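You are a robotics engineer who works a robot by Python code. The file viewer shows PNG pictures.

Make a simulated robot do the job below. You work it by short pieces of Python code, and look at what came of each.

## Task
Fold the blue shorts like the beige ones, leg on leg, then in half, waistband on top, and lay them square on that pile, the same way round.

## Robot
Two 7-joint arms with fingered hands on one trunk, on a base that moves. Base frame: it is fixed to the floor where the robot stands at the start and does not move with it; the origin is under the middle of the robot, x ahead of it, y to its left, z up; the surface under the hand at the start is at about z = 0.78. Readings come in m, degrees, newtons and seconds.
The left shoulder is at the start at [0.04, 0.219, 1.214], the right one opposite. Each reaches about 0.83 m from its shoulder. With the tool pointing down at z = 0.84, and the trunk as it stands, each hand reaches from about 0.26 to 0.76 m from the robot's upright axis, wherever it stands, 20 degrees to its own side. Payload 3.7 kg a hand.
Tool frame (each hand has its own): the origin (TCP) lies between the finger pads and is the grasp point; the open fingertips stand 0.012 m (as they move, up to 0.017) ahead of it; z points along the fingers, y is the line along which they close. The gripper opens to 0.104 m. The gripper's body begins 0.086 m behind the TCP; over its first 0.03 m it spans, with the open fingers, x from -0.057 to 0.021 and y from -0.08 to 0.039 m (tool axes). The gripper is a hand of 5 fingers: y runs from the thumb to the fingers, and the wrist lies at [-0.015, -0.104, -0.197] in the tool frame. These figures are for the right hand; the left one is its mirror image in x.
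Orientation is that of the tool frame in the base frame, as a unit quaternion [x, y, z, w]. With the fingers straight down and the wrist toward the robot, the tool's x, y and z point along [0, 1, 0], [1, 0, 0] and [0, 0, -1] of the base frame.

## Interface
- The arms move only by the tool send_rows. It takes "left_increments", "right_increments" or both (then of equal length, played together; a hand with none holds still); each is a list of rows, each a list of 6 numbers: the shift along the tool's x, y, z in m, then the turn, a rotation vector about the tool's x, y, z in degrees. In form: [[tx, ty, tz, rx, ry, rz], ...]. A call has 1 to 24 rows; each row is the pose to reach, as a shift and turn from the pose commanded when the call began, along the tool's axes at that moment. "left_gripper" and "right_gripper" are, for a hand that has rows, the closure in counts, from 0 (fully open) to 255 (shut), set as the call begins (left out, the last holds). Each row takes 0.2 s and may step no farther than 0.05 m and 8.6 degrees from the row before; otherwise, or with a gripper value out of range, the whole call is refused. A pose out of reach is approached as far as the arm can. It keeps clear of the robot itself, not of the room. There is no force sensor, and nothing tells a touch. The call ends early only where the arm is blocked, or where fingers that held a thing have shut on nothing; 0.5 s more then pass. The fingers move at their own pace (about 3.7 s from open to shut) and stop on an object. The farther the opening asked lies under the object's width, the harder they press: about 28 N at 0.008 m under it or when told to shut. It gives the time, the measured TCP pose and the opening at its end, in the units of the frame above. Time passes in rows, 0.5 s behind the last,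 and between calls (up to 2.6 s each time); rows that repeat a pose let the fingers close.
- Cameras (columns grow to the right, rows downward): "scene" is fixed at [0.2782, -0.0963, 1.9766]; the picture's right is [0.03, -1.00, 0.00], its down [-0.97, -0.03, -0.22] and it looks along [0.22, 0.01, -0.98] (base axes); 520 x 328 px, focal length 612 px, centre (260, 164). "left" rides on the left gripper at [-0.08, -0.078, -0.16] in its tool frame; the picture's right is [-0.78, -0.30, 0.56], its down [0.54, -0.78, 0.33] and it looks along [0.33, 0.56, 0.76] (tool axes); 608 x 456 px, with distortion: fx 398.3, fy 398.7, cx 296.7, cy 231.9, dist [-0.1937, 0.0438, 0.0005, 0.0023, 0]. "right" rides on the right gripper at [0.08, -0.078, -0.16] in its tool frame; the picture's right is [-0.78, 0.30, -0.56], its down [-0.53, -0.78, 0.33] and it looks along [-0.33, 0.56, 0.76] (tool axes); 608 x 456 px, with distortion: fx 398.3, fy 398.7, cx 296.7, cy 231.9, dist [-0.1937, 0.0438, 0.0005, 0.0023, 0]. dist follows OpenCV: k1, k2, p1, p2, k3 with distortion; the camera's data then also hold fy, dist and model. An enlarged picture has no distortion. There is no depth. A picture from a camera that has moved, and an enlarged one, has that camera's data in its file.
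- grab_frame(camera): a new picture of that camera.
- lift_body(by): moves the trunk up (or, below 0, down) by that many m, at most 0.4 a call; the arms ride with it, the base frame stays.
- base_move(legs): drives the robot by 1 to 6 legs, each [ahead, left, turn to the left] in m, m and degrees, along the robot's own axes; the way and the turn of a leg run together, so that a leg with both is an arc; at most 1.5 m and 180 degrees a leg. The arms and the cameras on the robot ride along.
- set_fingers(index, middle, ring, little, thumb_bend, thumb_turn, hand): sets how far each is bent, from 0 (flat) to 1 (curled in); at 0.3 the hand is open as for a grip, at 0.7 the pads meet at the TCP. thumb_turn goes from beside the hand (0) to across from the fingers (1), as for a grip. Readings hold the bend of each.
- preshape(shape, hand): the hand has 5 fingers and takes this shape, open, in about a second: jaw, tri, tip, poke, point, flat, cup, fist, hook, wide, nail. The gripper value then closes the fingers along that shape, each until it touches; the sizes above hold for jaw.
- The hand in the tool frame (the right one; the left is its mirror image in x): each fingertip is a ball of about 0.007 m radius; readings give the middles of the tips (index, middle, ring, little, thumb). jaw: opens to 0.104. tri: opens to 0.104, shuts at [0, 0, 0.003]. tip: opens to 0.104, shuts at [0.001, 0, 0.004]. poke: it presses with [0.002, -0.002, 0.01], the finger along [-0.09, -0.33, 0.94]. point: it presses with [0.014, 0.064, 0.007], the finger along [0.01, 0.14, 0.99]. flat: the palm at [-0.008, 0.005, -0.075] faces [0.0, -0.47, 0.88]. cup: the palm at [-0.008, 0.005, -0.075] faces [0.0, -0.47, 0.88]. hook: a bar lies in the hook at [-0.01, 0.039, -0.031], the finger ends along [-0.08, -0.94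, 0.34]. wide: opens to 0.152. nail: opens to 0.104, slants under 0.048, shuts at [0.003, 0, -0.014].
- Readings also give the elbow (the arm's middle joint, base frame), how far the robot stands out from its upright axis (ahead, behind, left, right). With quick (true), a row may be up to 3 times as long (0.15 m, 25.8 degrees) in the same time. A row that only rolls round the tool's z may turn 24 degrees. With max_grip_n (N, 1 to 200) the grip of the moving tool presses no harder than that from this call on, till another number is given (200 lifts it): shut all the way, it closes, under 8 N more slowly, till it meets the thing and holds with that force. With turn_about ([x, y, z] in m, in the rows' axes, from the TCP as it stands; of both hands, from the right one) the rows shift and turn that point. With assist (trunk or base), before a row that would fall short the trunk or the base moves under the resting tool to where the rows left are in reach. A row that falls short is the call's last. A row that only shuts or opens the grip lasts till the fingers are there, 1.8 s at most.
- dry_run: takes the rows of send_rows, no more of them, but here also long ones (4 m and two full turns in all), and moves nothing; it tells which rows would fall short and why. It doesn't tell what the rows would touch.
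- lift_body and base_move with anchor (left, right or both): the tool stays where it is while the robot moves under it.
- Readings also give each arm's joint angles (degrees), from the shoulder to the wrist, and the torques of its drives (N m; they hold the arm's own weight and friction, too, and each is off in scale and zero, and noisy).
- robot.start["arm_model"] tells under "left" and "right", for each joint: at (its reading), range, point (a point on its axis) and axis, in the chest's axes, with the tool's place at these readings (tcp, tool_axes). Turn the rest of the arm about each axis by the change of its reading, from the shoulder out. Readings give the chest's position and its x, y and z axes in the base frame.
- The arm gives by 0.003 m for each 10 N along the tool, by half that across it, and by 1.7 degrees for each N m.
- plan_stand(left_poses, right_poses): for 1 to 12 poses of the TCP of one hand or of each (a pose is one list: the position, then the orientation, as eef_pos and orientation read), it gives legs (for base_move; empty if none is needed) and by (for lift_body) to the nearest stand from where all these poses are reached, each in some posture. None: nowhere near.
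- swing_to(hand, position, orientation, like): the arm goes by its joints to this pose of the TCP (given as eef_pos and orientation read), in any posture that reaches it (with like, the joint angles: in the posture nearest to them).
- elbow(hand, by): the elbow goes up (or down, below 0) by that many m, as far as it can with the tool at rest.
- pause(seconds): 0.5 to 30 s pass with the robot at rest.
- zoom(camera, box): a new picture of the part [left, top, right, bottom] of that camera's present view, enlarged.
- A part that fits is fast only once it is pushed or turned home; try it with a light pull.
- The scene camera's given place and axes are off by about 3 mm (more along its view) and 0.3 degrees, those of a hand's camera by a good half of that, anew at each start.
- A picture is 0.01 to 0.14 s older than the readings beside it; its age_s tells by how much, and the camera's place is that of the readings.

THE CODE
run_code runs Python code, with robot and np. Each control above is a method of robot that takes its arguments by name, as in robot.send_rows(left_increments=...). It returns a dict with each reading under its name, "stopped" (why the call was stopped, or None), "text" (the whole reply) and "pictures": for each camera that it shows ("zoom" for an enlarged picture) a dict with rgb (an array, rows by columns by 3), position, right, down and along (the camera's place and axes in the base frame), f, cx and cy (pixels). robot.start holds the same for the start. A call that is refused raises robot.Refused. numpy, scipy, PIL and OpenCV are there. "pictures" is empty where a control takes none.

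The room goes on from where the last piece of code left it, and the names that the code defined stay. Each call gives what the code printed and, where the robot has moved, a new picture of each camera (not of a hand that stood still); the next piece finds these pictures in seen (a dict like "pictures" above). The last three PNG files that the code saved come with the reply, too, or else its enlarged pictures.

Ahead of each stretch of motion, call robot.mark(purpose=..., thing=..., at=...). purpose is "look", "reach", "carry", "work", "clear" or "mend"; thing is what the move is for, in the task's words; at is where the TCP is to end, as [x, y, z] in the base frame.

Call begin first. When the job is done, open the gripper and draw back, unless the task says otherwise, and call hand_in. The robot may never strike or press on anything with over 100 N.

Request:
begin()

```text
The code runs in /workdir/runs/start0.
time: 0.0
left_eef_pos: [0.4719, 0.1128, 1.0498]
left_orientation: [0.708, 0.706, -0.001, -0.004]
left_opening: 0.1037
left_shape: jaw
left_bend: [0.3, 0.3, 0.3, 0.3, 0.3, 0.97]
left_fingertips: [[-0.0058, 0.0581, 0.0032], [0.0117, 0.0588, 0.004], [0.0281, 0.0598, 0.0001], [0.0428, 0.0569, -0.019], [0.0007, -0.0587, 0.002]]
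left_joint angles: [76.6, 37.7, -67.3, 119.9, 51.2, -98.3, 71.0]
left_joint torques: [13.12, 0.54, 6.25, 1.37, -0.84, 0.29, -0.07]
left_elbow: [0.2969, 0.398, 1.161]
right_eef_pos: [0.422, -0.2998, 1.0042]
right_orientation: [0.708, 0.706, 0.001, -0.005]
right_opening: 0.1037
right_shape: jaw
right_bend: [0.3, 0.3, 0.3, 0.3, 0.3, 0.97]
right_fingertips: [[0.0054, 0.0575, 0.0029], [-0.0104, 0.06, 0.0041], [-0.0278, 0.0588, -0.0001], [-0.0432, 0.0573, -0.0187], [0.0009, -0.0588, 0.0023]]
right_joint angles: [21.5, 25.6, 8.7, 130.5, 30.1, -114.4, 11.8]
right_joint torques: [11.62, 3.83, 2.02, 1.72, -0.01, 0.86, 0.02]
right_elbow: [0.163, -0.359, 0.9572]
trunk travel left (down, up): [-0.451, 0.02]
robot x, y, heading: [-0.0001, 0.0005, -0.0]
stands out: [0.55, 0.3, 0.47, 0.43]
chest position: [0.0027, -0.0004, 1.2135]
chest axes: [[1.0, 0.0, -0.0021], [0.0, 1.0, 0.0004], [0.0021, -0.0004, 1.0]]
at 0 s; pictures: scene, right, left
```

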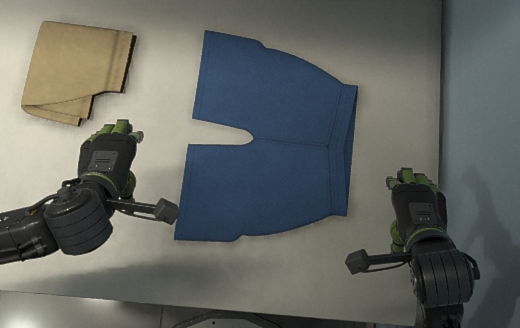

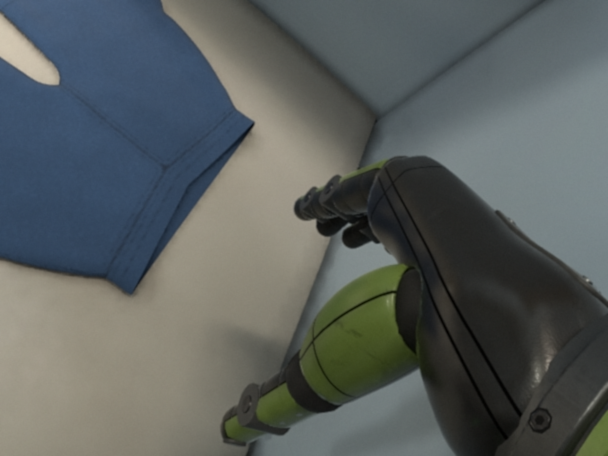

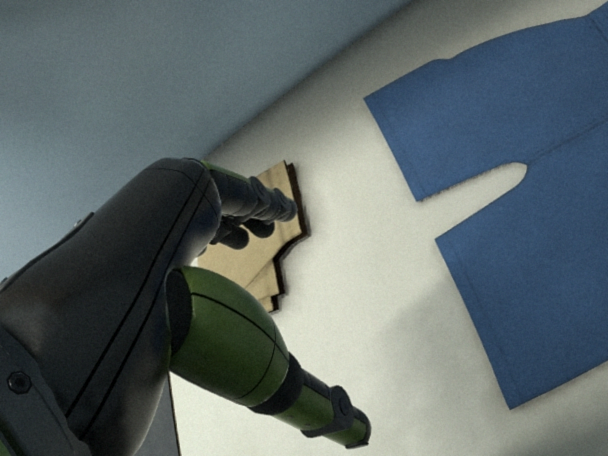

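```python
import numpy as np, cv2
from PIL import Image
print(robot.start.keys())
print({k:(v.keys() if isinstance(v,dict) else v) for k,v in robot.start['pictures'].items()})
for k,v in robot.start['pictures'].items():
    print(k,{a:b for a,b in v.items() if a!='rgb'})
z=robot.zoom(camera='scene',box=[10,5,160,140])
Image.fromarray(z['pictures']['zoom']['rgb']).save('a.png'); zb=z['pictures']['zoom']
print({a:b for a,b in zb.items() if a!='rgb'}, zb['rgb'].shape)
z=robot.zoom(camera='scene',box=[150,15,390,255])
Image.fromarray(z['pictures']['zoom']['rgb']).save('b.png'); zs=z['pictures']['zoom']
print({a:b for a,b in zs.items() if a!='rgb'}, zs['rgb'].shape)
z=robot.zoom(camera='left',box=[170,140,350,330])
Image.fromarray(z['pictures']['zoom']['rgb']).save('c.png'); zl=z['pictures']['zoom']
print(robot.start['arm_model'])
```

```text
dict_keys(['stopped', 'text', 'time', 'left_eef_pos', 'left_orientation', 'left_opening', 'left_shape', 'left_bend', 'left_fingertips', 'left_joint angles', 'left_joint torques', 'left_elbow', 'right_eef_pos', 'right_orientation', 'right_opening', 'right_shape', 'right_bend', 'right_fingertips', 'right_joint angles', 'right_joint torques', 'right_elbow', 'trunk travel left (down, up)', 'robot x, y, heading', 'stands out', 'chest position', 'chest axes', 'pictures', 'arm_model'])
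{'scene': dict_keys(['position', 'right', 'down', 'along', 'f', 'cx', 'cy', 'age_s', 'rgb']), 'right': dict_keys(['position', 'right', 'down', 'along', 'f', 'cx', 'cy', 'fy', 'dist', 'model', 'age_s', 'rgb']), 'left': dict_keys(['position', 'right', 'down', 'along', 'f', 'cx', 'cy', 'fy', 'dist', 'model', 'age_s', 'rgb'])}
scene {'position': array([ 0.2782, -0.0963,  1.9766]), 'right': array([ 0.032 , -0.9995,  0.    ]), 'down': array([-0.9749, -0.0312, -0.2205]), 'along': array([ 0.2204,  0.007 , -0.9754]), 'f': 612.1, 'cx': 260.0, 'cy': 164.0, 'age_s': 0.033}
right {'position': array([ 0.3451, -0.2208,  1.1656]), 'right': array([ 0.2965, -0.7812,  0.5494]), 'down': array([-0.78  , -0.53  , -0.3327]), 'along': array([ 0.551 , -0.3299, -0.7665]), 'f': 398.3, 'cx': 296.7, 'cy': 231.9, 'fy': 398.7, 'dist': array([-0.1937,  0.0438,  0.0005,  0.0023,  0.    ]), 'model': 'radial', 'age_s': 0.019}
left {'position': array([0.3944, 0.0311, 1.2094]), 'right': array([-0.3008, -0.7732, -0.5583]), 'down': array([-0.7778,  0.5376, -0.3255]), 'along': array([ 0.5519,  0.3363, -0.763 ]), 'f': 398.3, 'cx': 296.7, 'cy': 231.9, 'fy': 398.7, 'dist': array([-0.1937,  0.0438,  0.0005,  0.0023,  0.    ]), 'model': 'radial', 'age_s': 0.021}
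{'position': array([ 0.2782, -0.0963,  1.9766]), 'right': array([ 0.032 , -0.9995,  0.    ]), 'down': array([-0.9749, -0.0312, -0.2205]), 'along': array([ 0.2204,  0.007 , -0.9754]), 'f': 1487.1, 'cx': 631.7, 'cy': 386.3, 'age_s': 0.033} (328, 520, 3)
{'position': array([ 0.2782, -0.0963,  1.9766]), 'right': array([ 0.032 , -0.9995,  0.    ]), 'down': array([-0.9749, -0.0312, -0.2205]), 'along': array([ 0.2204,  0.007 , -0.9754]), 'f': 836.5, 'cx': 246.3, 'cy': 203.6, 'age_s': 0.033} (328, 520, 3)
{'left': {'at': [76.6, 37.69, -67.27, 119.92, 51.22, -98.35, 70.99], 'range': [[-66.0, 170.0], [-23.0, 147.0], [-147.0, 147.0], [2.0, 144.0], [-164.0, 164.0], [-115.0, 115.0], [-172.0, 172.0]], 'point': [[0.0374, 0.1511, 0.0006], [0.0374, 0.2196, 0.0006], [0.1107, 0.2778, -0.0167], [0.2945, 0.3989, -0.0522], [0.33, 0.3144, -0.0243], [0.3635, 0.1277, 0.0363], [0.3965, 0.1279, -0.0077]], 'axis': [[0.0, -1.0, 0.0004], [0.2297, 0.0004, 0.9733], [-0.7702, -0.6113, 0.182], [0.0181, -0.3061, -0.9518], [-0.1684, 0.9374, -0.3047], [-0.757, -0.321, -0.5691], [-0.6002, -0.0028, 0.7999]], 'slides': [False, False, False, False, False, False, False], 'tcp': [0.4675, 0.1135, -0.1612], 'tool_axes': [[0.0023, 1.0, 0.0052], [1.0, -0.0023, -0.0021], [-0.0021, 0.0052, -1.0]]}, 'right': {'at': [21.55, 25.64, 8.73, 130.46, 30.12, -114.43, 11.78], 'range': [[-66.0, 170.0], [-23.0, 147.0], [-147.0, 147.0], [2.0, 144.0], [-164.0, 164.0], [-115.0, 115.0], [-172.0, 172.0]], 'point': [[0.0374, -0.1502, 0.0007], [0.0374, -0.2187, 0.0007], [0.0691, -0.2599, -0.079], [0.1609, -0.3588, -0.2564], [0.2211, -0.3506, -0.1824], [0.3136, -0.3153, -0.0096], [0.3466, -0.3151, -0.0535]], 'axis': [[0.0, -1.0, 0.0004], [-0.9293, -0.0001, -0.3693], [0.3329, -0.433, -0.8377], [-0.299, -0.891, 0.3417], [0.4644, 0.1769, 0.8678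], [0.1597, -0.9805, 0.1144], [0.601, 0.0046, -0.7993]], 'slides': [False, False, False, False, False, False, False], 'tcp': [0.4179, -0.299, -0.2068], 'tool_axes': [[0.0035, 1.0, 0.0084], [1.0, -0.0035, -0.0011], [-0.0011, 0.0084, -1.0]]}}
at 0 s; pictures: a.png, b.png, c.png
```

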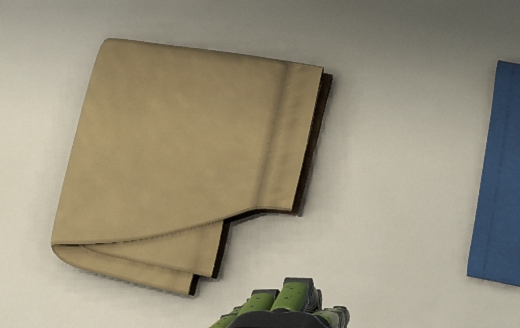

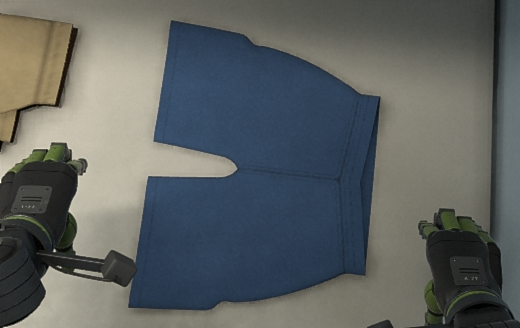

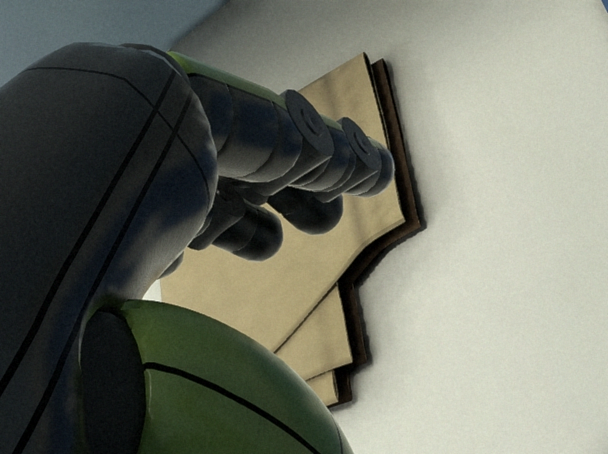

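```python
def zoom(cam,box,name=None,up=2):
    z=robot.zoom(camera=cam,box=box)['pictures']['zoom']
    if name:
        im=Image.fromarray(z['rgb']); im=im.resize((im.width*up,im.height*up),Image.BICUBIC); im.save(name)
    return z
z1=zoom('scene',[15,70,115,133],'a.png')
z2=zoom('scene',[60,15,160,105],'b.png')
z3=zoom('scene',[165,20,375,250],'c.png',3)
```

```text
at 0 s; pictures: a.png, b.png, c.png
```

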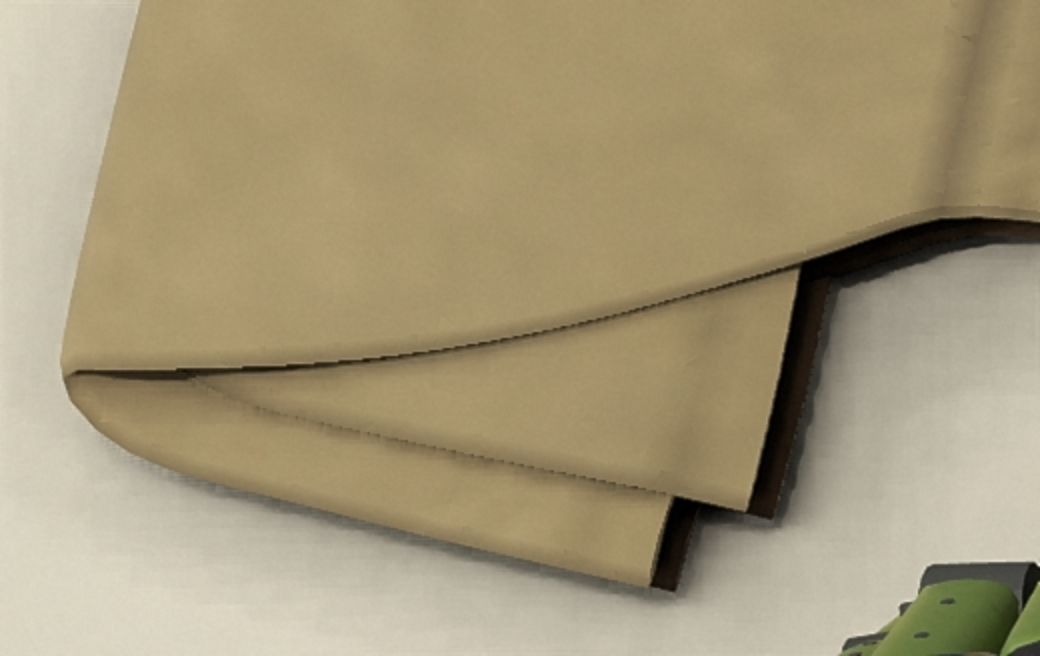

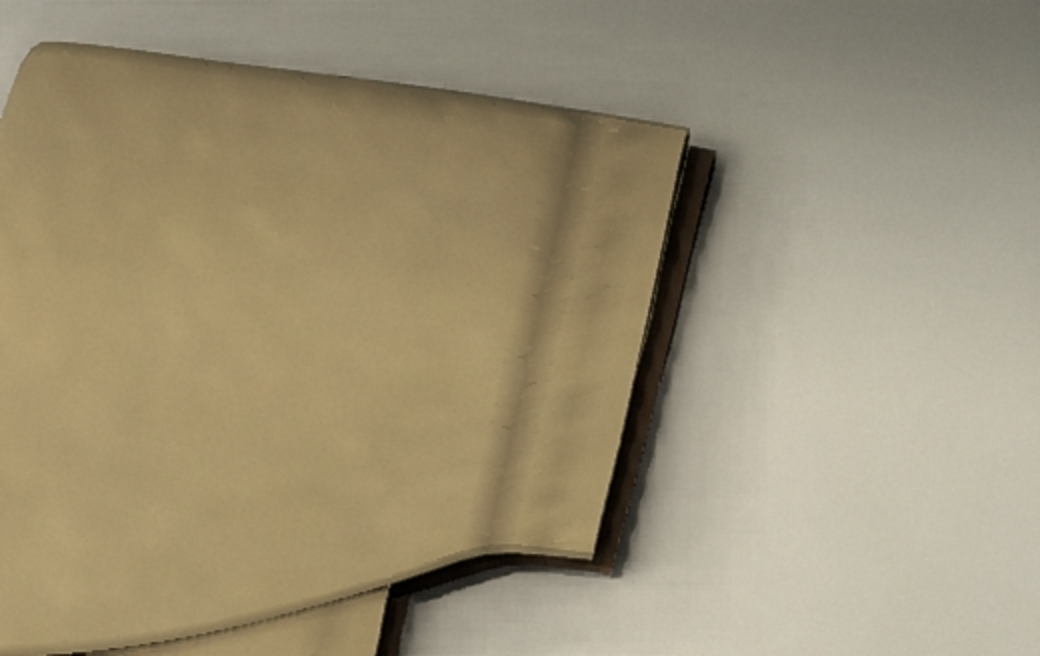

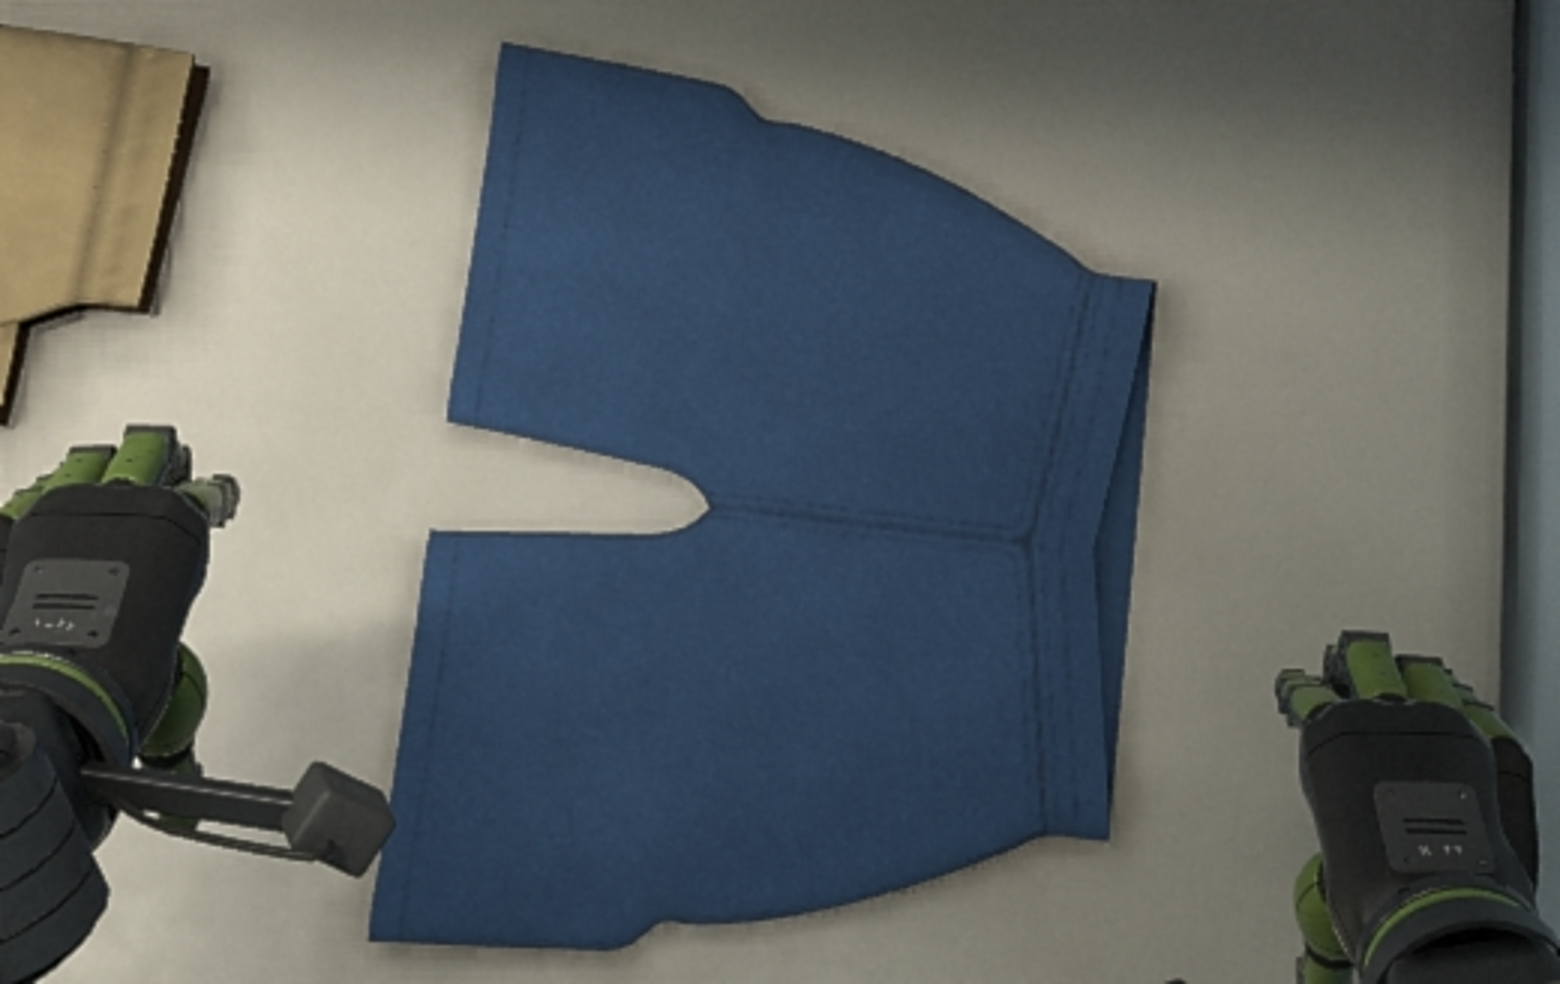

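```python
def ray(c,u,v):
    if 'dist' in c and c.get('dist') is not None and np.any(c['dist']):
        K=np.array([[c['f'],0,c['cx']],[0,c.get('fy',c['f']),c['cy']],[0,0,1]])
        x,y=cv2.undistortPointsIter(np.array([[[u,v]]],float),K,np.array(c['dist'],float),None,None,(cv2.TERM_CRITERIA_COUNT|cv2.TERM_CRITERIA_EPS,50,1e-9))[0,0]
    else:
        x=(u-c['cx'])/c['f']; y=(v-c['cy'])/c.get('fy',c['f'])
    d=np.array(c['along'])+x*np.array(c['right'])+y*np.array(c['down'])
    return np.array(c['position']),d/np.linalg.norm(d)
def onz(c,u,v,z=0.78):
    o,d=ray(c,u,v); return o+d*(z-o[2])/d[2]
def tri(*obs):
    A=np.zeros((3,3));b=np.zeros(3);R=[]
    for c,u,v in obs:
        o,d=ray(c,u,v);M=np.eye(3)-np.outer(d,d);A+=M;b+=M@o;R.append((o,M))
    p=np.linalg.solve(A,b); return p,[round(float(np.linalg.norm(M@(p-o))),4) for o,M in R]
def proj(c,p):
    q=np.array(p)-c['position']; x=q@c['right']/(q@c['along']); y=q@c['down']/(q@c['along'])
    if 'dist' in c:
        k1,k2,p1,p2,k3=c['dist'];r2=x*x+y*y;s=1+k1*r2+k2*r2*r2
        x,y=x*s+2*p1*x*y+p2*(r2+2*x*x),y*s+p1*(r2+2*y*y)+2*p2*x*y
    return np.array([c['cx']+c['f']*x,c['cy']+c.get('fy',c['f'])*y])
np.set_printoptions(precision=4,suppress=True)
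P0=robot.start['pictures']; S0,L0,R0=P0['scene'],P0['left'],P0['right']
pts={'hemFarOut':(503,43),'hemFarIn':(448,420),'hemNearIn':(430,531),'hemNearOut':(369,940),'crotch':(710,508),'wFar':(1157,281),'wNear':(1109,841),'wMidFront':(1095,545),'wMidBack':(1134,555),'notchFar':(765,121),'notchNear':(660,923),'wbFar':(1092,272),'wbNear':(1042,835)}
W={}
for k,(u,v) in pts.items():
    W[k]=onz(z3,u/3,v/3,0.783); print(k,W[k])
print(tri((z3,503/3,43/3),(L0,364,98)))
print(tri((z3,448/3,420/3),(L0,418,202)))
print(tri((z3,430/3,531/3),(L0,435,238)))
print(tri((z3,369/3,940/3),(L0,510,409)))
print(tri((z3,710/3,508/3),(L0,527,167),(R0,59,84)))
print(tri((z3,1157/3,281/3),(R0,254,122)))
print(tri((z3,1109/3,841/3),(R0,131,295)))
print('pile')
print(tri((z2,688/2,129/2),(zl,365,53)))
print(tri((z2,715/2,151/2),(zl,384,59)))
print(tri((z2,593/2,558/2),(zl,404,220)))
print(tri((z1,750/2,511/2),(zl,352,362)))
print(tri((z1,650/2,586/2),(zl,337,402)))
for n,c,u,v in [('foldFar',z2,35,45),('wFar',z2,688,129),('wNear',z2,593,558),('foldNear',z1,62,370),('hem1',z1,750,511),('hem2',z1,650,586)]:
    print(n,onz(c,u/2,v/2,0.805))
print('table',onz(S0,0,290),onz(S0,415,326),onz(S0,441,5),onz(S0,438,170), onz(R0,377,118), onz(L0,410,0), onz(L0,200,150), onz(L0,178,450), onz(L0,170,380))
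```

```text
hemFarOut [0.833  0.0365 0.783 ]
hemFarIn [0.6391 0.0527 0.783 ]
hemNearIn [0.5844 0.0581 0.783 ]
hemNearOut [0.3917 0.0747 0.783 ]
crotch [ 0.5998 -0.0733  0.783 ]
wFar [ 0.7197 -0.2844  0.783 ]
wNear [ 0.4478 -0.2615  0.783 ]
wMidFront [ 0.5876 -0.2549  0.783 ]
wMidBack [ 0.5833 -0.2732  0.783 ]
notchFar [ 0.7961 -0.0934  0.783 ]
notchNear [ 0.4036 -0.0572  0.783 ]
wbFar [ 0.7233 -0.2532  0.783 ]
wbNear [ 0.4495 -0.2308  0.783 ]
(array([0.8346, 0.0387, 0.7807]), [0.0019, 0.0019])
(array([0.6434, 0.0561, 0.7704]), [0.0019, 0.0019])
(array([0.5854, 0.0603, 0.7815]), [0.0021, 0.0021])
(array([0.3924, 0.0791, 0.769 ]), [0.0025, 0.0025])
(array([ 0.597 , -0.0678,  0.7907]), [0.0057, 0.0047, 0.003])
(array([ 0.7118, -0.2748,  0.8025]), [0.0065, 0.0065])
(array([ 0.4373, -0.249 ,  0.8409]), [0.0049, 0.0049])
pile
(array([0.8148, 0.1864, 0.798 ]), [0.0021, 0.0021])
(array([0.8155, 0.1818, 0.7823]), [0.002, 0.002])
(array([0.6823, 0.2007, 0.8063]), [0.0021, 0.0021])
(array([0.6207, 0.2593, 0.811 ]), [0.0017, 0.0017])
(array([0.6058, 0.2773, 0.8091]), [0.0016, 0.0016])
foldFar [0.8318 0.3702 0.805 ]
wFar [0.812  0.1827 0.805 ]
wNear [0.6836 0.199  0.805 ]
foldNear [0.6478 0.3952 0.805 ]
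hem1 [0.6237 0.2599 0.805 ]
hem2 [0.6082 0.2776 0.805 ]
table [0.2854 0.4021 0.78  ] [ 0.244  -0.3907  0.78  ] [ 0.9078 -0.4618  0.78  ] [ 0.5477 -0.4439  0.78  ] [ 0.928  -0.4538  0.78  ] [ 0.9561 -0.1133  0.78  ] [1.0044 0.3519 0.78  ] [0.4981 0.534  0.78  ] [0.6075 0.5232 0.78  ]
at 0 s; pictures: none, as the robot has not moved
```

```python
za=zoom('scene',[100,250,360,328],'a.png')
zc=zoom('right',[300,40,480,190],'b.png')
zd=zoom('scene',[330,130,520,328],'c.png')
print(robot.start['text'])
```

```text
time: 0.0
left_eef_pos: [0.4719, 0.1128, 1.0498]
left_orientation: [0.708, 0.706, -0.001, -0.004]
left_opening: 0.1037
left_shape: jaw
left_bend: [0.3, 0.3, 0.3, 0.3, 0.3, 0.97]
left_fingertips: [[-0.0058, 0.0581, 0.0032], [0.0117, 0.0588, 0.004], [0.0281, 0.0598, 0.0001], [0.0428, 0.0569, -0.019], [0.0007, -0.0587, 0.002]]
left_joint angles: [76.6, 37.7, -67.3, 119.9, 51.2, -98.3, 71.0]
left_joint torques: [13.12, 0.54, 6.25, 1.37, -0.84, 0.29, -0.07]
left_elbow: [0.2969, 0.398, 1.161]
right_eef_pos: [0.422, -0.2998, 1.0042]
right_orientation: [0.708, 0.706, 0.001, -0.005]
right_opening: 0.1037
right_shape: jaw
right_bend: [0.3, 0.3, 0.3, 0.3, 0.3, 0.97]
right_fingertips: [[0.0054, 0.0575, 0.0029], [-0.0104, 0.06, 0.0041], [-0.0278, 0.0588, -0.0001], [-0.0432, 0.0573, -0.0187], [0.0009, -0.0588, 0.0023]]
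right_joint angles: [21.5, 25.6, 8.7, 130.5, 30.1, -114.4, 11.8]
right_joint torques: [11.62, 3.83, 2.02, 1.72, -0.01, 0.86, 0.02]
right_elbow: [0.163, -0.359, 0.9572]
trunk travel left (down, up): [-0.451, 0.02]
robot x, y, heading: [-0.0001, 0.0005, -0.0]
stands out: [0.55, 0.3, 0.47, 0.43]
chest position: [0.0027, -0.0004, 1.2135]
chest axes: [[1.0, 0.0, -0.0021], [0.0, 1.0, 0.0004], [0.0021, -0.0004, 1.0]]
at 0 s; pictures: a.png, b.png, c.png
```

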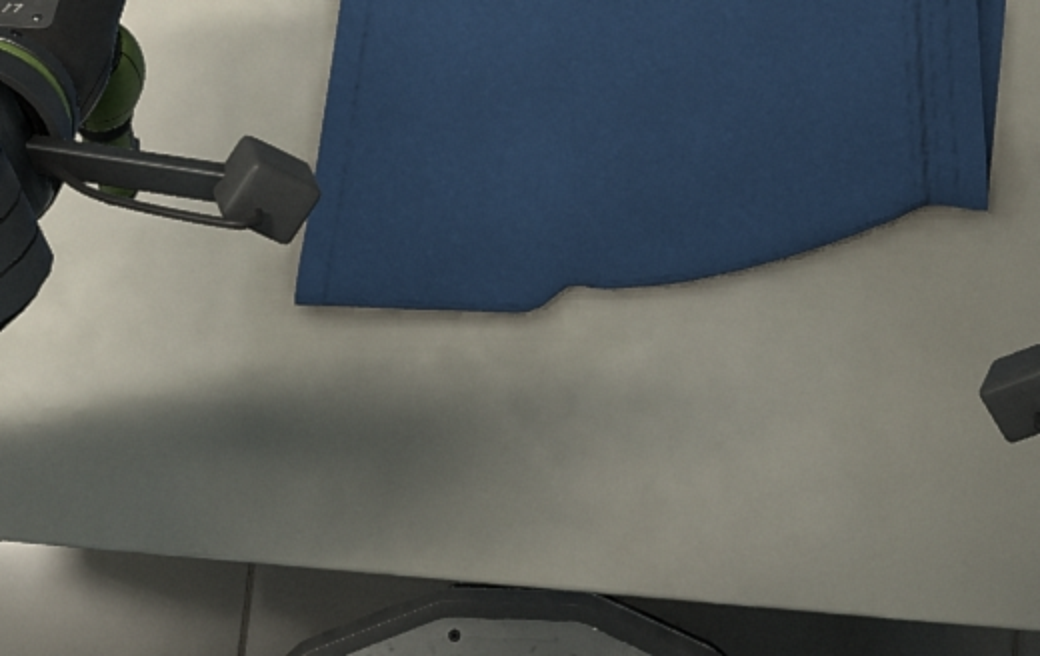

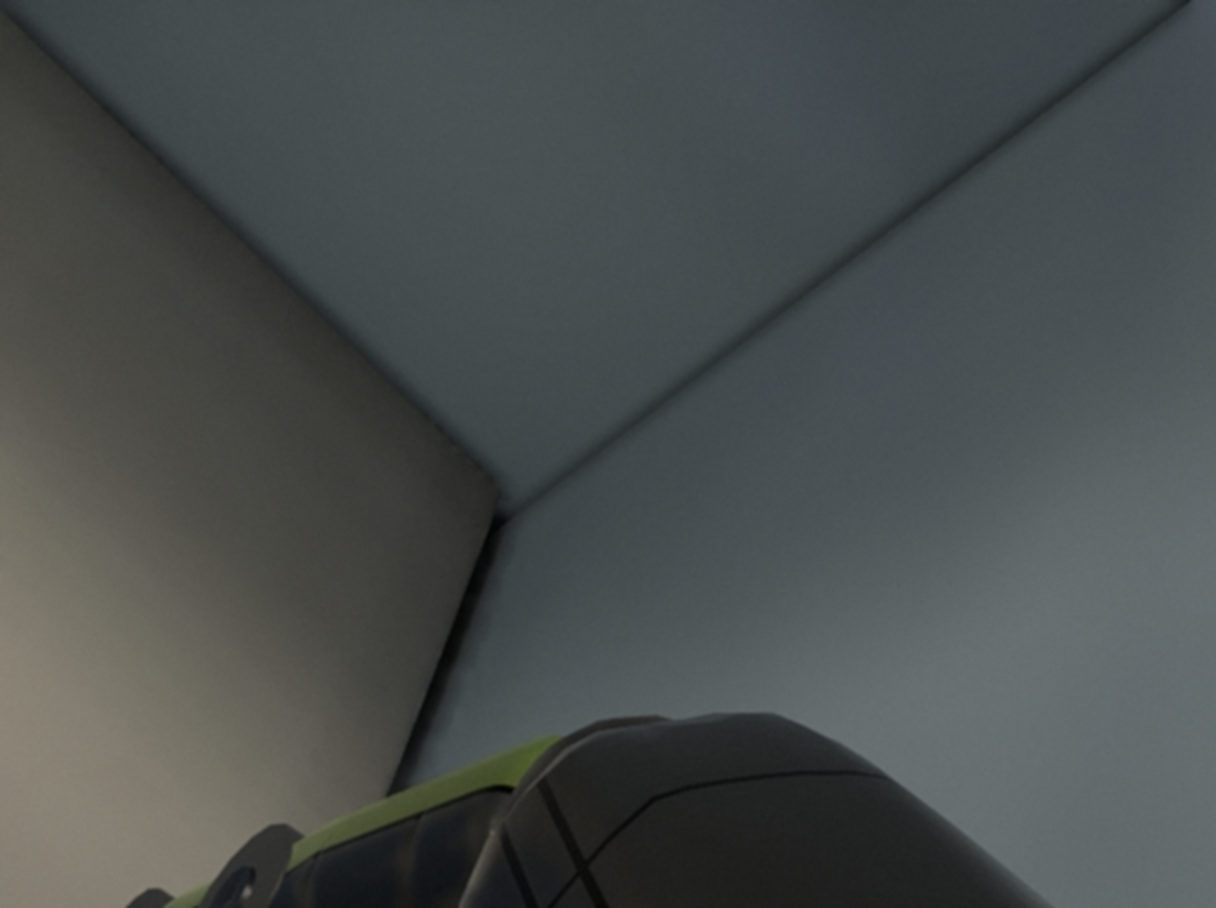

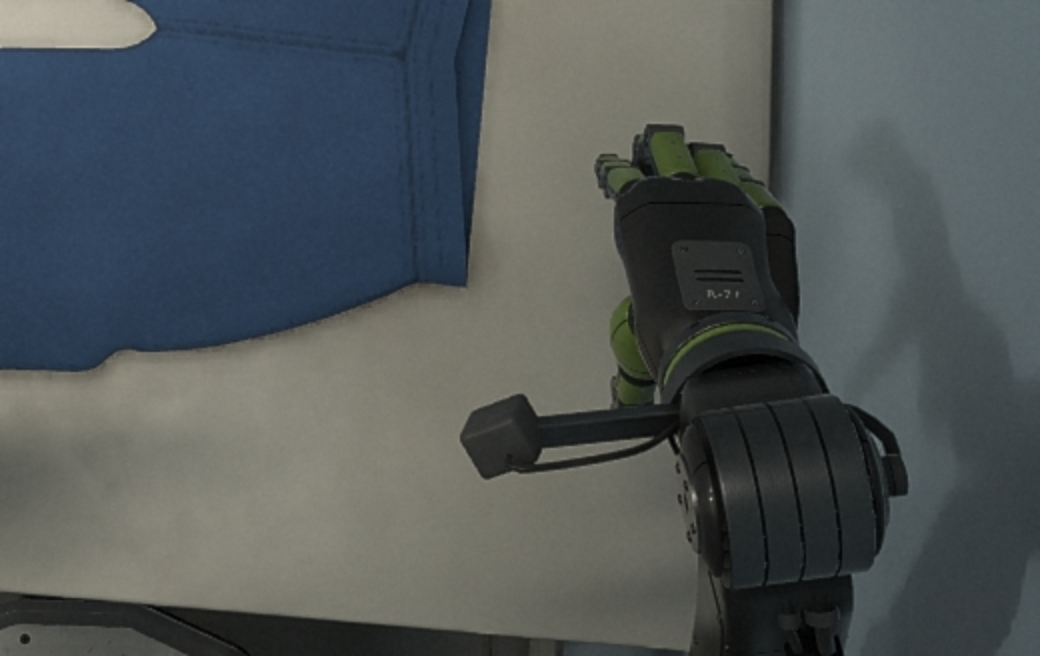

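```python
from scipy.spatial.transform import Rotation as Rot
Rdown=np.array([[0,1,0],[1,0,0],[0,0,-1.]]).T
def Rt(yaw=0,pitch=0,roll=0):
    # yaw about base z; pitch>0: fingers point forward (along the tool's y); roll about tool y
    return Rot.from_euler('z',yaw,degrees=True).as_matrix()@Rdown@Rot.from_euler('x',-pitch,degrees=True).as_matrix()@Rot.from_euler('y',roll,degrees=True).as_matrix()
def pose(p,R): return [float(x) for x in p]+[float(x) for x in Rot.from_matrix(R).as_quat()]
print(Rt(0,20))
def ps(**k):
    try:
        r=robot.plan_stand(**k); print(r['text'])
    except Exception as e: print('ERR',e)
ps(left_poses=[pose([0.81,0.005,0.79],Rt(-5))],right_poses=[pose([0.70,-0.26,0.79],Rt(-5))])
ps(left_poses=[pose([0.81,0.005,0.79],Rt(-5)),pose([0.41,0.04,0.80],Rt(-5))],right_poses=[pose([0.70,-0.26,0.79],Rt(-5)),pose([0.46,-0.24,0.80],Rt(-5))])
ps(left_poses=[pose([0.805,0.37,0.82],Rt(-97))],right_poses=[pose([0.675,0.385,0.82],Rt(83))])
ps(left_poses=[pose([0.57,-0.09,0.79],Rt(-95))],right_poses=[pose([0.43,-0.08,0.79],Rt(85))])
ps(left_poses=[pose([0.43,-0.08,0.79],Rt(-95))],right_poses=[pose([0.57,-0.09,0.79],Rt(85))])
ps(left_poses=[pose([0.74,0.38,0.82],Rt(-97))])
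```

```text
[[ 0.      0.9397  0.342 ]
 [ 1.      0.      0.    ]
 [ 0.      0.342  -0.9397]]
legs: [[0.225, -0.075, 0.0]]
by: -0.1
legs: [[0.225, -0.075, 0.0], [0.0, 0.0, -30.0]]
by: 0.0
legs: [[0.3, 0.225, 0.0], [0.0, 0.0, -15.0]]
by: -0.1
legs: [[0.15, -0.075, 0.0]]
by: 0.0
legs: [[0.075, 0.0, 0.0]]
by: -0.1
legs: [[0.3, 0.15, 0.0]]
by: 0.0
at 0 s; pictures: scene
```

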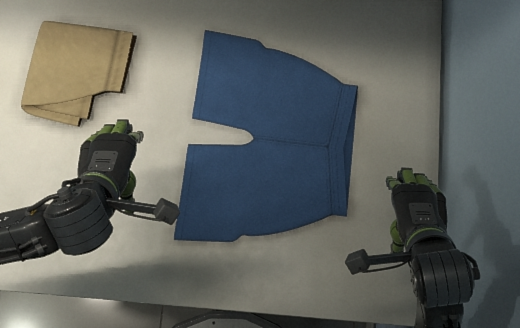

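```python
ST=dict(robot.start)
def cur(h): return np.array(ST[h+'_eef_pos'],float),Rot.from_quat(ST[h+'_orientation']).as_matrix()
def row(p0,R0,p,R):
    return [float(x) for x in R0.T@(np.array(p)-p0)]+[float(x) for x in Rot.from_matrix(R0.T@R).as_rotvec(degrees=True)]
def dry(**k):
    a={}
    for h,poses in k.items():
        p0,R0=cur(h); a[h+'_increments']=[row(p0,R0,p,R) for p,R in poses]
    try:
        r=robot.dry_run(**a); print(r['text']); return r
    except Exception as e: print('ERR',e)
r=dry(left=[([0.40,0.1,0.9],Rt(-60)),([0.35,0.05,0.78],Rt(-90))]+[([x,0.0,0.76],Rt(-90)) for x in np.arange(0.32,0.0,-0.02)])
print(r.keys())
```

```text
left hand would fall short: row 17, 18 (row 17: the arm would meet the robot's body; short by 0.008 m and 0.0 degrees; no clear posture reaches the last pose from here; it does with the base -0.071 m ahead and 0.071 to the left; it does with the tool turned by [-15.0, 0.0, 0.0] degrees about the base axes; with assist the robot looks for a place from which the rows are in reach)
left fingertips at the last pose, as now bent (base frame): [[0.014, -0.057, 0.757], [0.031, -0.058, 0.756], [0.048, -0.059, 0.76], [0.063, -0.056, 0.779], [0.02, 0.06, 0.758]]
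dict_keys(['stopped', 'text', 'left hand would fall short', 'left fingertips at the last pose, as now bent (base frame)', 'pictures'])
at 0 s; pictures: scene
```

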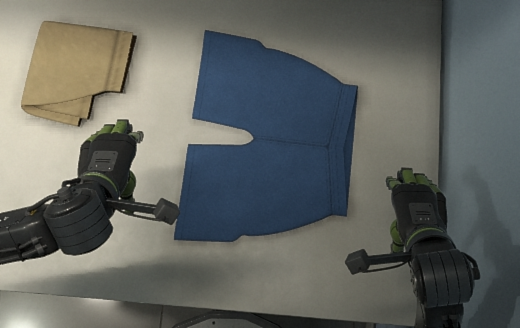

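```python
import re
def dryq(**k):
    a={}
    for h,poses in k.items():
        p0,R0=cur(h); a[h+'_increments']=[row(p0,R0,p,R) for p,R in poses]
    try: return robot.dry_run(**a)['text']
    except Exception as e: return 'ERR '+str(e)
xs=np.arange(0.24,-0.17,-0.02)
for z in [0.62,0.68,0.72,0.76,0.82,0.88,0.95,1.02]:
  for y in [0.0,0.06]:
    t=dryq(left=[([0.40,0.1,0.95],Rt(-60)),([0.30,y,z],Rt(-90,35))]+[([x,y,z],Rt(-90,35)) for x in xs])
    m=re.search(r'\(row (\d+): ([^;]*); short by ([\d.]+)',t)
    print(z,y,(round(xs[int(m[1])-3]+float(m[3]),3) if int(m[1])>2 else 'early',m[2]) if m else t[:80])
```

```text
0.62 0.0 (np.float64(-0.13), "the arm would meet the robot's body")
0.62 0.06 (np.float64(-0.101), "the arm would meet the robot's body")
0.68 0.0 (np.float64(-0.093), "the arm would meet the robot's body")
0.68 0.06 (np.float64(-0.093), "the arm would meet the robot's body")
0.72 0.0 (np.float64(-0.068), "the arm would meet the robot's body")
0.72 0.06 (np.float64(-0.068), "the arm would meet the robot's body")
0.76 0.0 (np.float64(-0.043), "the arm would meet the robot's body")
0.76 0.06 (np.float64(-0.041), "the arm would meet the robot's body")
0.82 0.0 (np.float64(-0.004), "the arm would meet the robot's body")
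0.82 0.06 (np.float64(-0.004), "the arm would meet the robot's body")
0.88 0.0 (np.float64(0.036), "the arm would meet the robot's body")
0.88 0.06 (np.float64(0.035), "the arm would meet the robot's body")
0.95 0.0 (np.float64(0.185), 'joint 4 at its end (1 is at the shoulder)')
0.95 0.06 (np.float64(0.181), 'joint 4 at its end (1 is at the shoulder)')
1.02 0.0 (np.float64(0.234), 'joint 4 at its end (1 is at the shoulder)')
1.02 0.06 (np.float64(0.231), 'joint 4 at its end (1 is at the shoulder)')
at 0 s; pictures: scene
```

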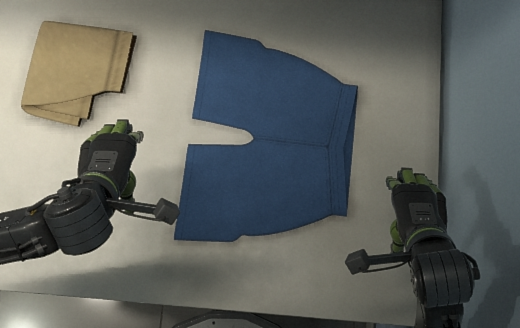

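```python
O=np.array([0.5837,-0.273]); av=np.array([0.0859,0.9963]); bv=np.array([0.9963,-0.0859])
def AB(a,b,z): return np.array([*(O+a*av+b*bv),z])
def toAB(p): q=np.array(p[:2])-O; return np.array([q@av,q@bv])
for k in W: print(k,toAB(W[k]))
def shift(poses,bx,by,hd,dz=0):
    Rz=Rot.from_euler('z',hd,degrees=True).as_matrix()
    return [(Rz.T@(np.array(p)-[bx,by,dz]),Rz.T@R) for p,R in poses]
def foldpath(a,s1,s2,H,pe,yaw=-5):
    out=[(AB(a,s1,0.85),Rt(yaw)),(AB(a,s1,0.79),Rt(yaw))]
    for t in np.linspace(0,1,7)[1:]:
        th=np.pi*t; out.append((AB(a,(s1+s2)/2+(s1-s2)/2*np.cos(th),0.80+H*np.sin(th)),Rt(yaw,pe*t)))
    out.append((AB(a,s2-0.04,0.81),Rt(yaw,pe)))
    return out
Lp=foldpath(0.30,0.187,-0.165,0.11,25); Rp=foldpath(0.022,0.107,-0.085,0.06,25)
for bx,by,hd,dz in [(0.12,0.04,-5,0),(0.15,0.04,-5,0),(0.15,0.06,-10,0),(0.12,0.06,-15,0),(0.18,0.06,-5,0),(0.12,0.05,-5,-0.1),(0.10,0.05,-12,-0.1),(0.15,0.08,-10,-0.06),(0.18,0.1,-10,0)]:
    t=dryq(left=shift(Lp,bx,by,hd,dz),right=shift(Rp,bx,by,hd,dz))
    print((bx,by,hd,dz),[l[:170] for l in t.split('\n') if 'fingertips' not in l])
```

```text
hemFarOut [0.3298 0.2218]
hemFarIn [0.3292 0.0272]
hemNearIn [ 0.3299 -0.0278]
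hemNearOut [ 0.3299 -0.2212]
crotch [ 0.2004 -0.0011]
wFar [0.0003 0.1365]
wNear [-0.0002 -0.1364]
wMidFront [0.0184 0.0023]
wMidBack [-0.0002 -0.0003]
notchFar [0.1972 0.1962]
notchNear [ 0.1995 -0.1979]
wbFar [0.0318 0.1373]
wbNear [ 0.0305 -0.1373]
(0.12, 0.04, -5, 0) ['every row is in reach']
(0.15, 0.04, -5, 0) ['every row is in reach']
(0.15, 0.06, -10, 0) ['every row is in reach']
(0.12, 0.06, -15, 0) ['every row is in reach']
(0.18, 0.06, -5, 0) ['every row is in reach']
(0.12, 0.05, -5, -0.1) ["left hand would fall short: row 9 (row 9: the arm would meet the robot's body; short by 0.033 m and 0.0 degrees; the last pose is in reach with the trunk moved by -0.3 m;"]
(0.1, 0.05, -12, -0.1) ["left hand would fall short: row 9 (row 9: the arm would meet the robot's body; short by 0.019 m and 0.0 degrees; the last pose is in reach with the trunk moved by -0.3 m;"]
(0.15, 0.08, -10, -0.06) ['left hand would fall short: row 9 (row 9: joint 2, 6, 7 at its end (1 is at the shoulder); short by 0.028 m and 0.0 degrees; no clear posture reaches the last pose from h']
(0.18, 0.1, -10, 0) ['every row is in reach']
at 0 s; pictures: scene
```

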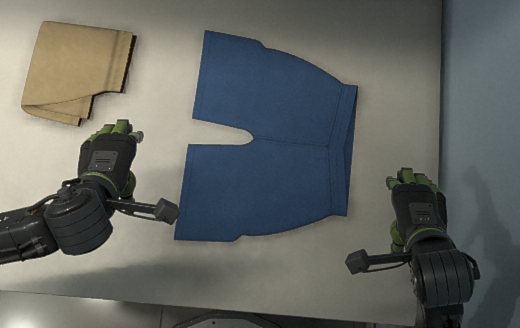

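```python
AM=robot.start['arm_model']
def fk(h,q):
    m=AM[h]; R=np.eye(3); t=np.zeros(3); P=[];A=[]
    for i in range(7):
        p=np.array(m['point'][i]);a=np.array(m['axis'][i]);a=a/np.linalg.norm(a)
        P.append(R@p+t);A.append(R@a)
        Ri=Rot.from_rotvec(a*np.radians(q[i]-m['at'][i])).as_matrix()
        t=R@(p-Ri@p)+t; R=R@Ri
    return R@np.array(m['tcp'])+t,R@np.array(m['tool_axes']).T,np.array(P),np.array(A)
CH=np.array([0.0027,-0.0004,1.2135])
def simik(h,q,poses,kn=0.0):
    q=np.array(q,float);rg=np.array(AM[h]['range']);out=[]
    for p,R in poses:
        for it in range(150):
            x,Rx,P,A=fk(h,q); e=np.r_[np.array(p)-CH-x,0.3*Rot.from_matrix(R@Rx.T).as_rotvec()]
            n=np.linalg.norm(e)
            if n<2e-4: break
            if n>0.02: e*=0.02/n
            J=np.vstack([np.cross(A,x-P).T,0.3*A.T])
            w=np.clip(np.minimum(q-rg[:,0],rg[:,1]-q)/15,0.02,1)
            dq=w*(J.T@np.linalg.solve((J*w)@J.T+1e-5*np.eye(6),e))
            q=np.clip(q+np.degrees(dq),rg[:,0],rg[:,1])
        out.append((q.copy(),fk(h,q)[2][3]+CH,n))
    return out
def unshift(p,bx,by,hd,dz=0): return Rot.from_euler('z',hd,degrees=True).apply(p)+[bx,by,dz]
rl=20
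L2=[(AB(0.3,-0.19,0.9),Rt(-20,10)),(AB(0.19,-0.03,0.87),Rt(-95,0,-rl)),(AB(0.19,-0.03,0.79),Rt(-95,0,-rl)),(AB(0.19,-0.03,1.02),Rt(-95,0,-rl))]
R2=[(AB(0.02,-0.12,0.9),Rt(10,10)),(AB(0.17,-0.165,0.87),Rt(85,0,rl)),(AB(0.18,-0.165,0.79),Rt(85,0,rl)),(AB(0.18,-0.165,1.02),Rt(85,0,rl))]
print(Rt(-95,0,-rl),Rt(85,0,rl))
for B in [(0.15,0.06,-10),(0.17,0.09,-10),(0.15,0.09,-15),(0.13,0.05,-5)]:
    t=dryq(left=shift(Lp+L2,*B),right=shift(Rp+R2,*B))
    print(B,[l[:300] for l in t.split('\n') if 'fingertips' not in l])
    o=simik('right',ST['right_joint angles'],shift(Rp+R2,*B))
    print(np.array([unshift(e,*B) for q,e,n in o]).T.round(3))
```

```text
[[ 0.9361 -0.0872 -0.3407]
 [-0.0819 -0.9962  0.0298]
 [-0.342   0.     -0.9397]] [[-0.9361  0.0872 -0.3407]
 [ 0.0819  0.9962  0.0298]
 [ 0.342   0.     -0.9397]]
(0.15, 0.06, -10) ["left hand would fall short: row 10, 11 (row 10: the arm would meet the robot's body; short by 0.047 m and 11.0 degrees; another posture of the arm reaches the last pose; with assist the robot looks for a place from which the rows are in reach)"]
[[ 0.312  0.3    0.282  0.243  0.187  0.121  0.062  0.033 -0.008  0.072
   0.255  0.239  0.331]
 [-0.232 -0.227 -0.229 -0.229 -0.225 -0.216 -0.204 -0.198 -0.196 -0.319
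  -0.323 -0.307 -0.323]
 [ 0.949  0.941  0.932  0.917  0.905  0.902  0.912  0.922  0.941  0.949
   0.96   0.945  1.007]]
(0.17, 0.09, -10) ["left hand would fall short: row 10, 11 (row 10: the arm would meet the robot's body; short by 0.079 m and 18.0 degrees; another posture of the arm reaches the last pose; with assist the robot looks for a place from which the rows are in reach)"]
[[ 0.317  0.304  0.286  0.248  0.191  0.124  0.067  0.038 -0.002  0.064
   0.25   0.235  0.326]
 [-0.214 -0.207 -0.209 -0.208 -0.202 -0.189 -0.175 -0.171 -0.169 -0.291
  -0.316 -0.298 -0.321]
 [ 0.944  0.935  0.928  0.915  0.905  0.905  0.917  0.928  0.951  0.96
   0.967  0.95   1.01 ]]
(0.15, 0.09, -15) ["left hand would fall short: row 10, 11 (row 10: the arm would meet the robot's body; short by 0.046 m and 11.0 degrees; another posture of the arm reaches the last pose; with assist the robot looks for a place from which the rows are in reach)"]
[[ 0.31   0.301  0.281  0.242  0.188  0.124  0.067  0.037 -0.004  0.071
   0.242  0.227  0.31 ]
 [-0.214 -0.208 -0.21  -0.21  -0.205 -0.196 -0.183 -0.178 -0.176 -0.291
  -0.294 -0.277 -0.304]
 [ 0.964  0.956  0.945  0.926  0.91   0.903  0.907  0.915  0.93   0.946
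   0.964  0.948  1.015]]
(0.13, 0.05, -5) ['every row is in reach']
[[ 0.312  0.299  0.281  0.243  0.187  0.12   0.061  0.031 -0.009  0.073
   0.259  0.242  0.334]
 [-0.238 -0.232 -0.235 -0.235 -0.232 -0.224 -0.212 -0.206 -0.203 -0.327
  -0.331 -0.315 -0.328]
 [ 0.948  0.94   0.931  0.917  0.904  0.902  0.912  0.922  0.941  0.948
   0.961  0.946  1.007]]
at 0 s; pictures: scene
```

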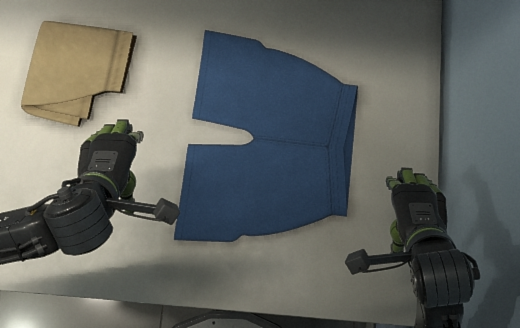

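```python
def upd(r):
    for k,v in r.items():
        if k not in('pictures',): ST[k]=v
    return r
def show(r,keys=('time','stopped','robot x, y, heading','chest position','stands out')):
    print({k:r.get(k) for k in keys})
    for h in('left','right'):
        print(h,r[h+'_eef_pos'],r[h+'_orientation'],'open',r[h+'_opening'],'elbow',r[h+'_elbow'],'q',r[h+'_joint angles'],'tq',r[h+'_joint torques'])
robot.mark(purpose='reach',thing='far leg of the blue shorts',at=[float(x) for x in AB(0.30,0.187,0.79)])
r=upd(robot.base_move(legs=[[0.13,0.06,-5]])); print(r['text'])
```

```text
time: 2.0
left_eef_pos: [0.6159, 0.1276, 1.0497]
left_orientation: [0.739, 0.674, 0.0, -0.006]
left_opening: 0.1037
left_shape: jaw
left_bend: [0.3, 0.3, 0.3, 0.3, 0.3, 0.97]
left_fingertips: [[-0.0058, 0.0581, 0.0032], [0.0117, 0.0588, 0.004], [0.0281, 0.0598, 0.0001], [0.0428, 0.0569, -0.019], [0.0007, -0.0587, 0.002]]
left_joint angles: [76.6, 37.6, -67.3, 119.9, 51.3, -98.4, 71.0]
left_joint torques: [13.53, 0.91, 6.21, 1.65, -0.72, 0.3, -0.04]
left_elbow: [0.467, 0.428, 1.1609]
right_eef_pos: [0.5298, -0.279, 1.004]
right_orientation: [0.739, 0.674, 0.001, -0.006]
right_opening: 0.1037
right_shape: jaw
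right_bend: [0.3, 0.3, 0.3, 0.3, 0.3, 0.97]
right_fingertips: [[0.0054, 0.0575, 0.0029], [-0.0104, 0.06, 0.0041], [-0.0278, 0.0588, -0.0001], [-0.0432, 0.0573, -0.0187], [0.0009, -0.0588, 0.0023]]
right_joint angles: [21.6, 25.7, 8.8, 130.4, 30.2, -114.5, 11.7]
right_joint torques: [11.27, 4.2, 2.32, 1.96, 0.04, 0.7, 0.05]
right_elbow: [0.266, -0.3149, 0.9572]
trunk travel left (down, up): [-0.451, 0.02]
robot x, y, heading: [0.1319, 0.0602, -5.5]
stands out: [0.55, 0.3, 0.47, 0.43]
chest position: [0.1387, 0.0568, 1.2135]
chest axes: [[0.996, -0.0891, -0.0028], [0.0891, 0.996, 0.0002], [0.0028, -0.0004, 1.0]]
at 2 s; pictures: scene, right, left
```

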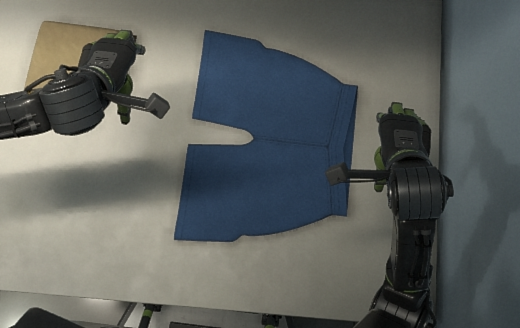

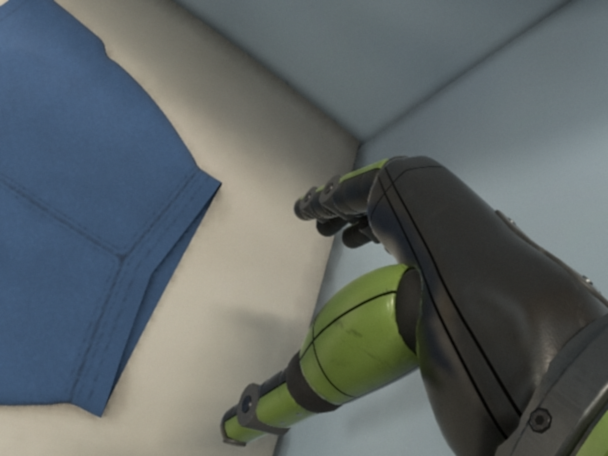

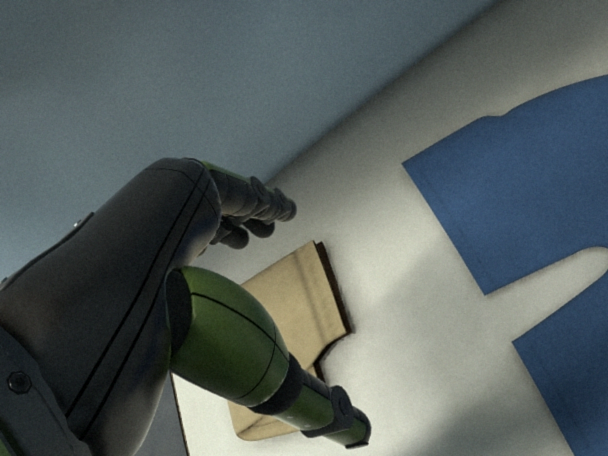

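```python
from scipy.spatial.transform import Slerp
L1,R1=seen['left'],seen['right']
print('L',toAB(onz(L1,402,163,0.783)),toAB(onz(L1,485,295,0.783)),toAB(onz(L1,512,341,0.783)))
print('R',toAB(onz(R1,221,183,0.783)),toAB(onz(R1,102,417,0.783)))
print(tri((L0,364,98),(L1,402,163)),tri((R0,254,122),(R1,221,183)),tri((R0,131,295),(R1,102,417)))
CMD={h:cur(h) for h in('left','right')}
def interp(a,b,n,ease=True):
    s=np.linspace(0,1,n+1)[1:]
    if ease: s=0.5*s+0.5*(3*s*s-2*s**3)
    sl=Slerp([0,1],Rot.from_matrix([a[1],b[1]]))
    return [(np.array(a[0])+(np.array(b[0])-np.array(a[0]))*t,sl(min(t,1)).as_matrix()) for t in s]
def bez(ps,Ra,Rb,n,rs=(0,1)):
    s=np.linspace(0,1,n+1)[1:]; s=0.5*s+0.5*(3*s*s-2*s**3)
    sl=Slerp([0,1],Rot.from_matrix([Ra,Rb]));out=[]
    for t in s:
        q=[np.array(p,float) for p in ps]
        while len(q)>1: q=[(1-t)*q[i]+t*q[i+1] for i in range(len(q)-1)]
        out.append((q[0],sl(np.clip((t-rs[0])/(rs[1]-rs[0]),0,1)).as_matrix()))
    return out
def mk(left=None,right=None):
    a={}
    for h,P in(('left',left),('right',right)):
        if P is not None: a[h+'_increments']=[row(*CMD[h],p,R) for p,R in P]
    return a
def go(left=None,right=None,lg=None,rg=None,check=True,**kw):
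    a=mk(left,right)
    if check:
        t=robot.dry_run(**a)['text']
        if 'every row is in reach' not in t: print('NOT SENT',t); return None
    if lg is not None: a['left_gripper']=int(lg)
    if rg is not None: a['right_gripper']=int(rg)
    r=upd(robot.send_rows(**a,**kw))
    for h,P in(('left',left),('right',right)):
        if P is not None:
            CMD[h]=(np.array(P[-1][0],float),P[-1][1]) if not r['stopped'] else cur(h)
            print(h,'err',(cur(h)[0]-CMD[h][0]).round(4),Rot.from_matrix(cur(h)[1]@CMD[h][1].T).as_rotvec(degrees=True).round(1))
    show(r); return r
cnt=lambda o:int(round(255*(1-o/0.104)))
gl=AB(0.302,0.188,0.825); gr=AB(0.024,0.108,0.825)
robot.mark(purpose='reach',thing='far leg of the blue shorts, at hem and waistband',at=[float(x) for x in AB(0.302,0.188,0.79)])
r=go(left=bez([CMD['left'][0],gl+[-0.03,0.02,0.09],gl],CMD['left'][1],Rt(-5),12),
     right=bez([CMD['right'][0],gr+[-0.03,0,0.07],gr],CMD['right'][1],Rt(-5),12),lg=cnt(0.04),rg=cnt(0.04))
print(r['left_fingertips'],r['right_fingertips'],r['left_bend'])
```

```text
L [0.336  0.2217] [0.3365 0.0261] [ 0.3366 -0.0272]
R [0.0154 0.1414] [ 0.0134 -0.1335]
(array([0.8363, 0.0416, 0.7793]), [0.001, 0.001]) (array([ 0.7191, -0.2686,  0.7934]), [0.0008, 0.0008]) (array([ 0.4518, -0.2489,  0.7798]), [0.0003, 0.0003])
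left err [-0.0009 -0.0003  0.0017] [ 0.2 -0.2 -0. ]
right err [-0.0011 -0.      0.0014] [ 0.1  0.1 -0.2]
{'time': 5.5, 'stopped': None, 'robot x, y, heading': [0.1318, 0.0601, -5.5], 'chest position': [0.1392, 0.0559, 1.2132], 'stands out': [0.73, 0.3, 0.28, 0.39]}
left [0.796, 0.0114, 0.8267] [0.737, 0.675, 0.002, 0.0] open 0.0406 elbow [0.4832, 0.236, 1.0851] q [65.4, 1.6, -78.1, 44.5, 34.7, -54.8, 54.7] tq [17.72, -1.02, 3.96, 3.15, -0.56, 0.52, -0.06]
right [0.6923, -0.2584, 0.8264] [0.738, 0.674, 0.0, -0.001] open 0.0398 elbow [0.3, -0.2809, 0.9561] q [27.1, 19.8, -12.7, 84.7, 17.7, -70.9, 10.7] tq [17.22, 2.04, 2.37, 4.58, -0.05, 0.76, 0.03]
[[-0.0059, 0.0269, 0.0041], [0.0106, 0.0264, 0.004], [0.0272, 0.0273, 0.0], [0.0425, 0.0301, -0.0114], [-0.0002, -0.0285, 0.0023]] [[0.0056, 0.0268, 0.0036], [-0.0108, 0.027, 0.004], [-0.0262, 0.0284, 0.0001], [-0.0419, 0.0296, -0.0119], [0.0004, -0.0261, 0.0023]] [0.55, 0.55, 0.55, 0.54, 0.54, 1.0]
at 5 s; pictures: scene, right, left
```

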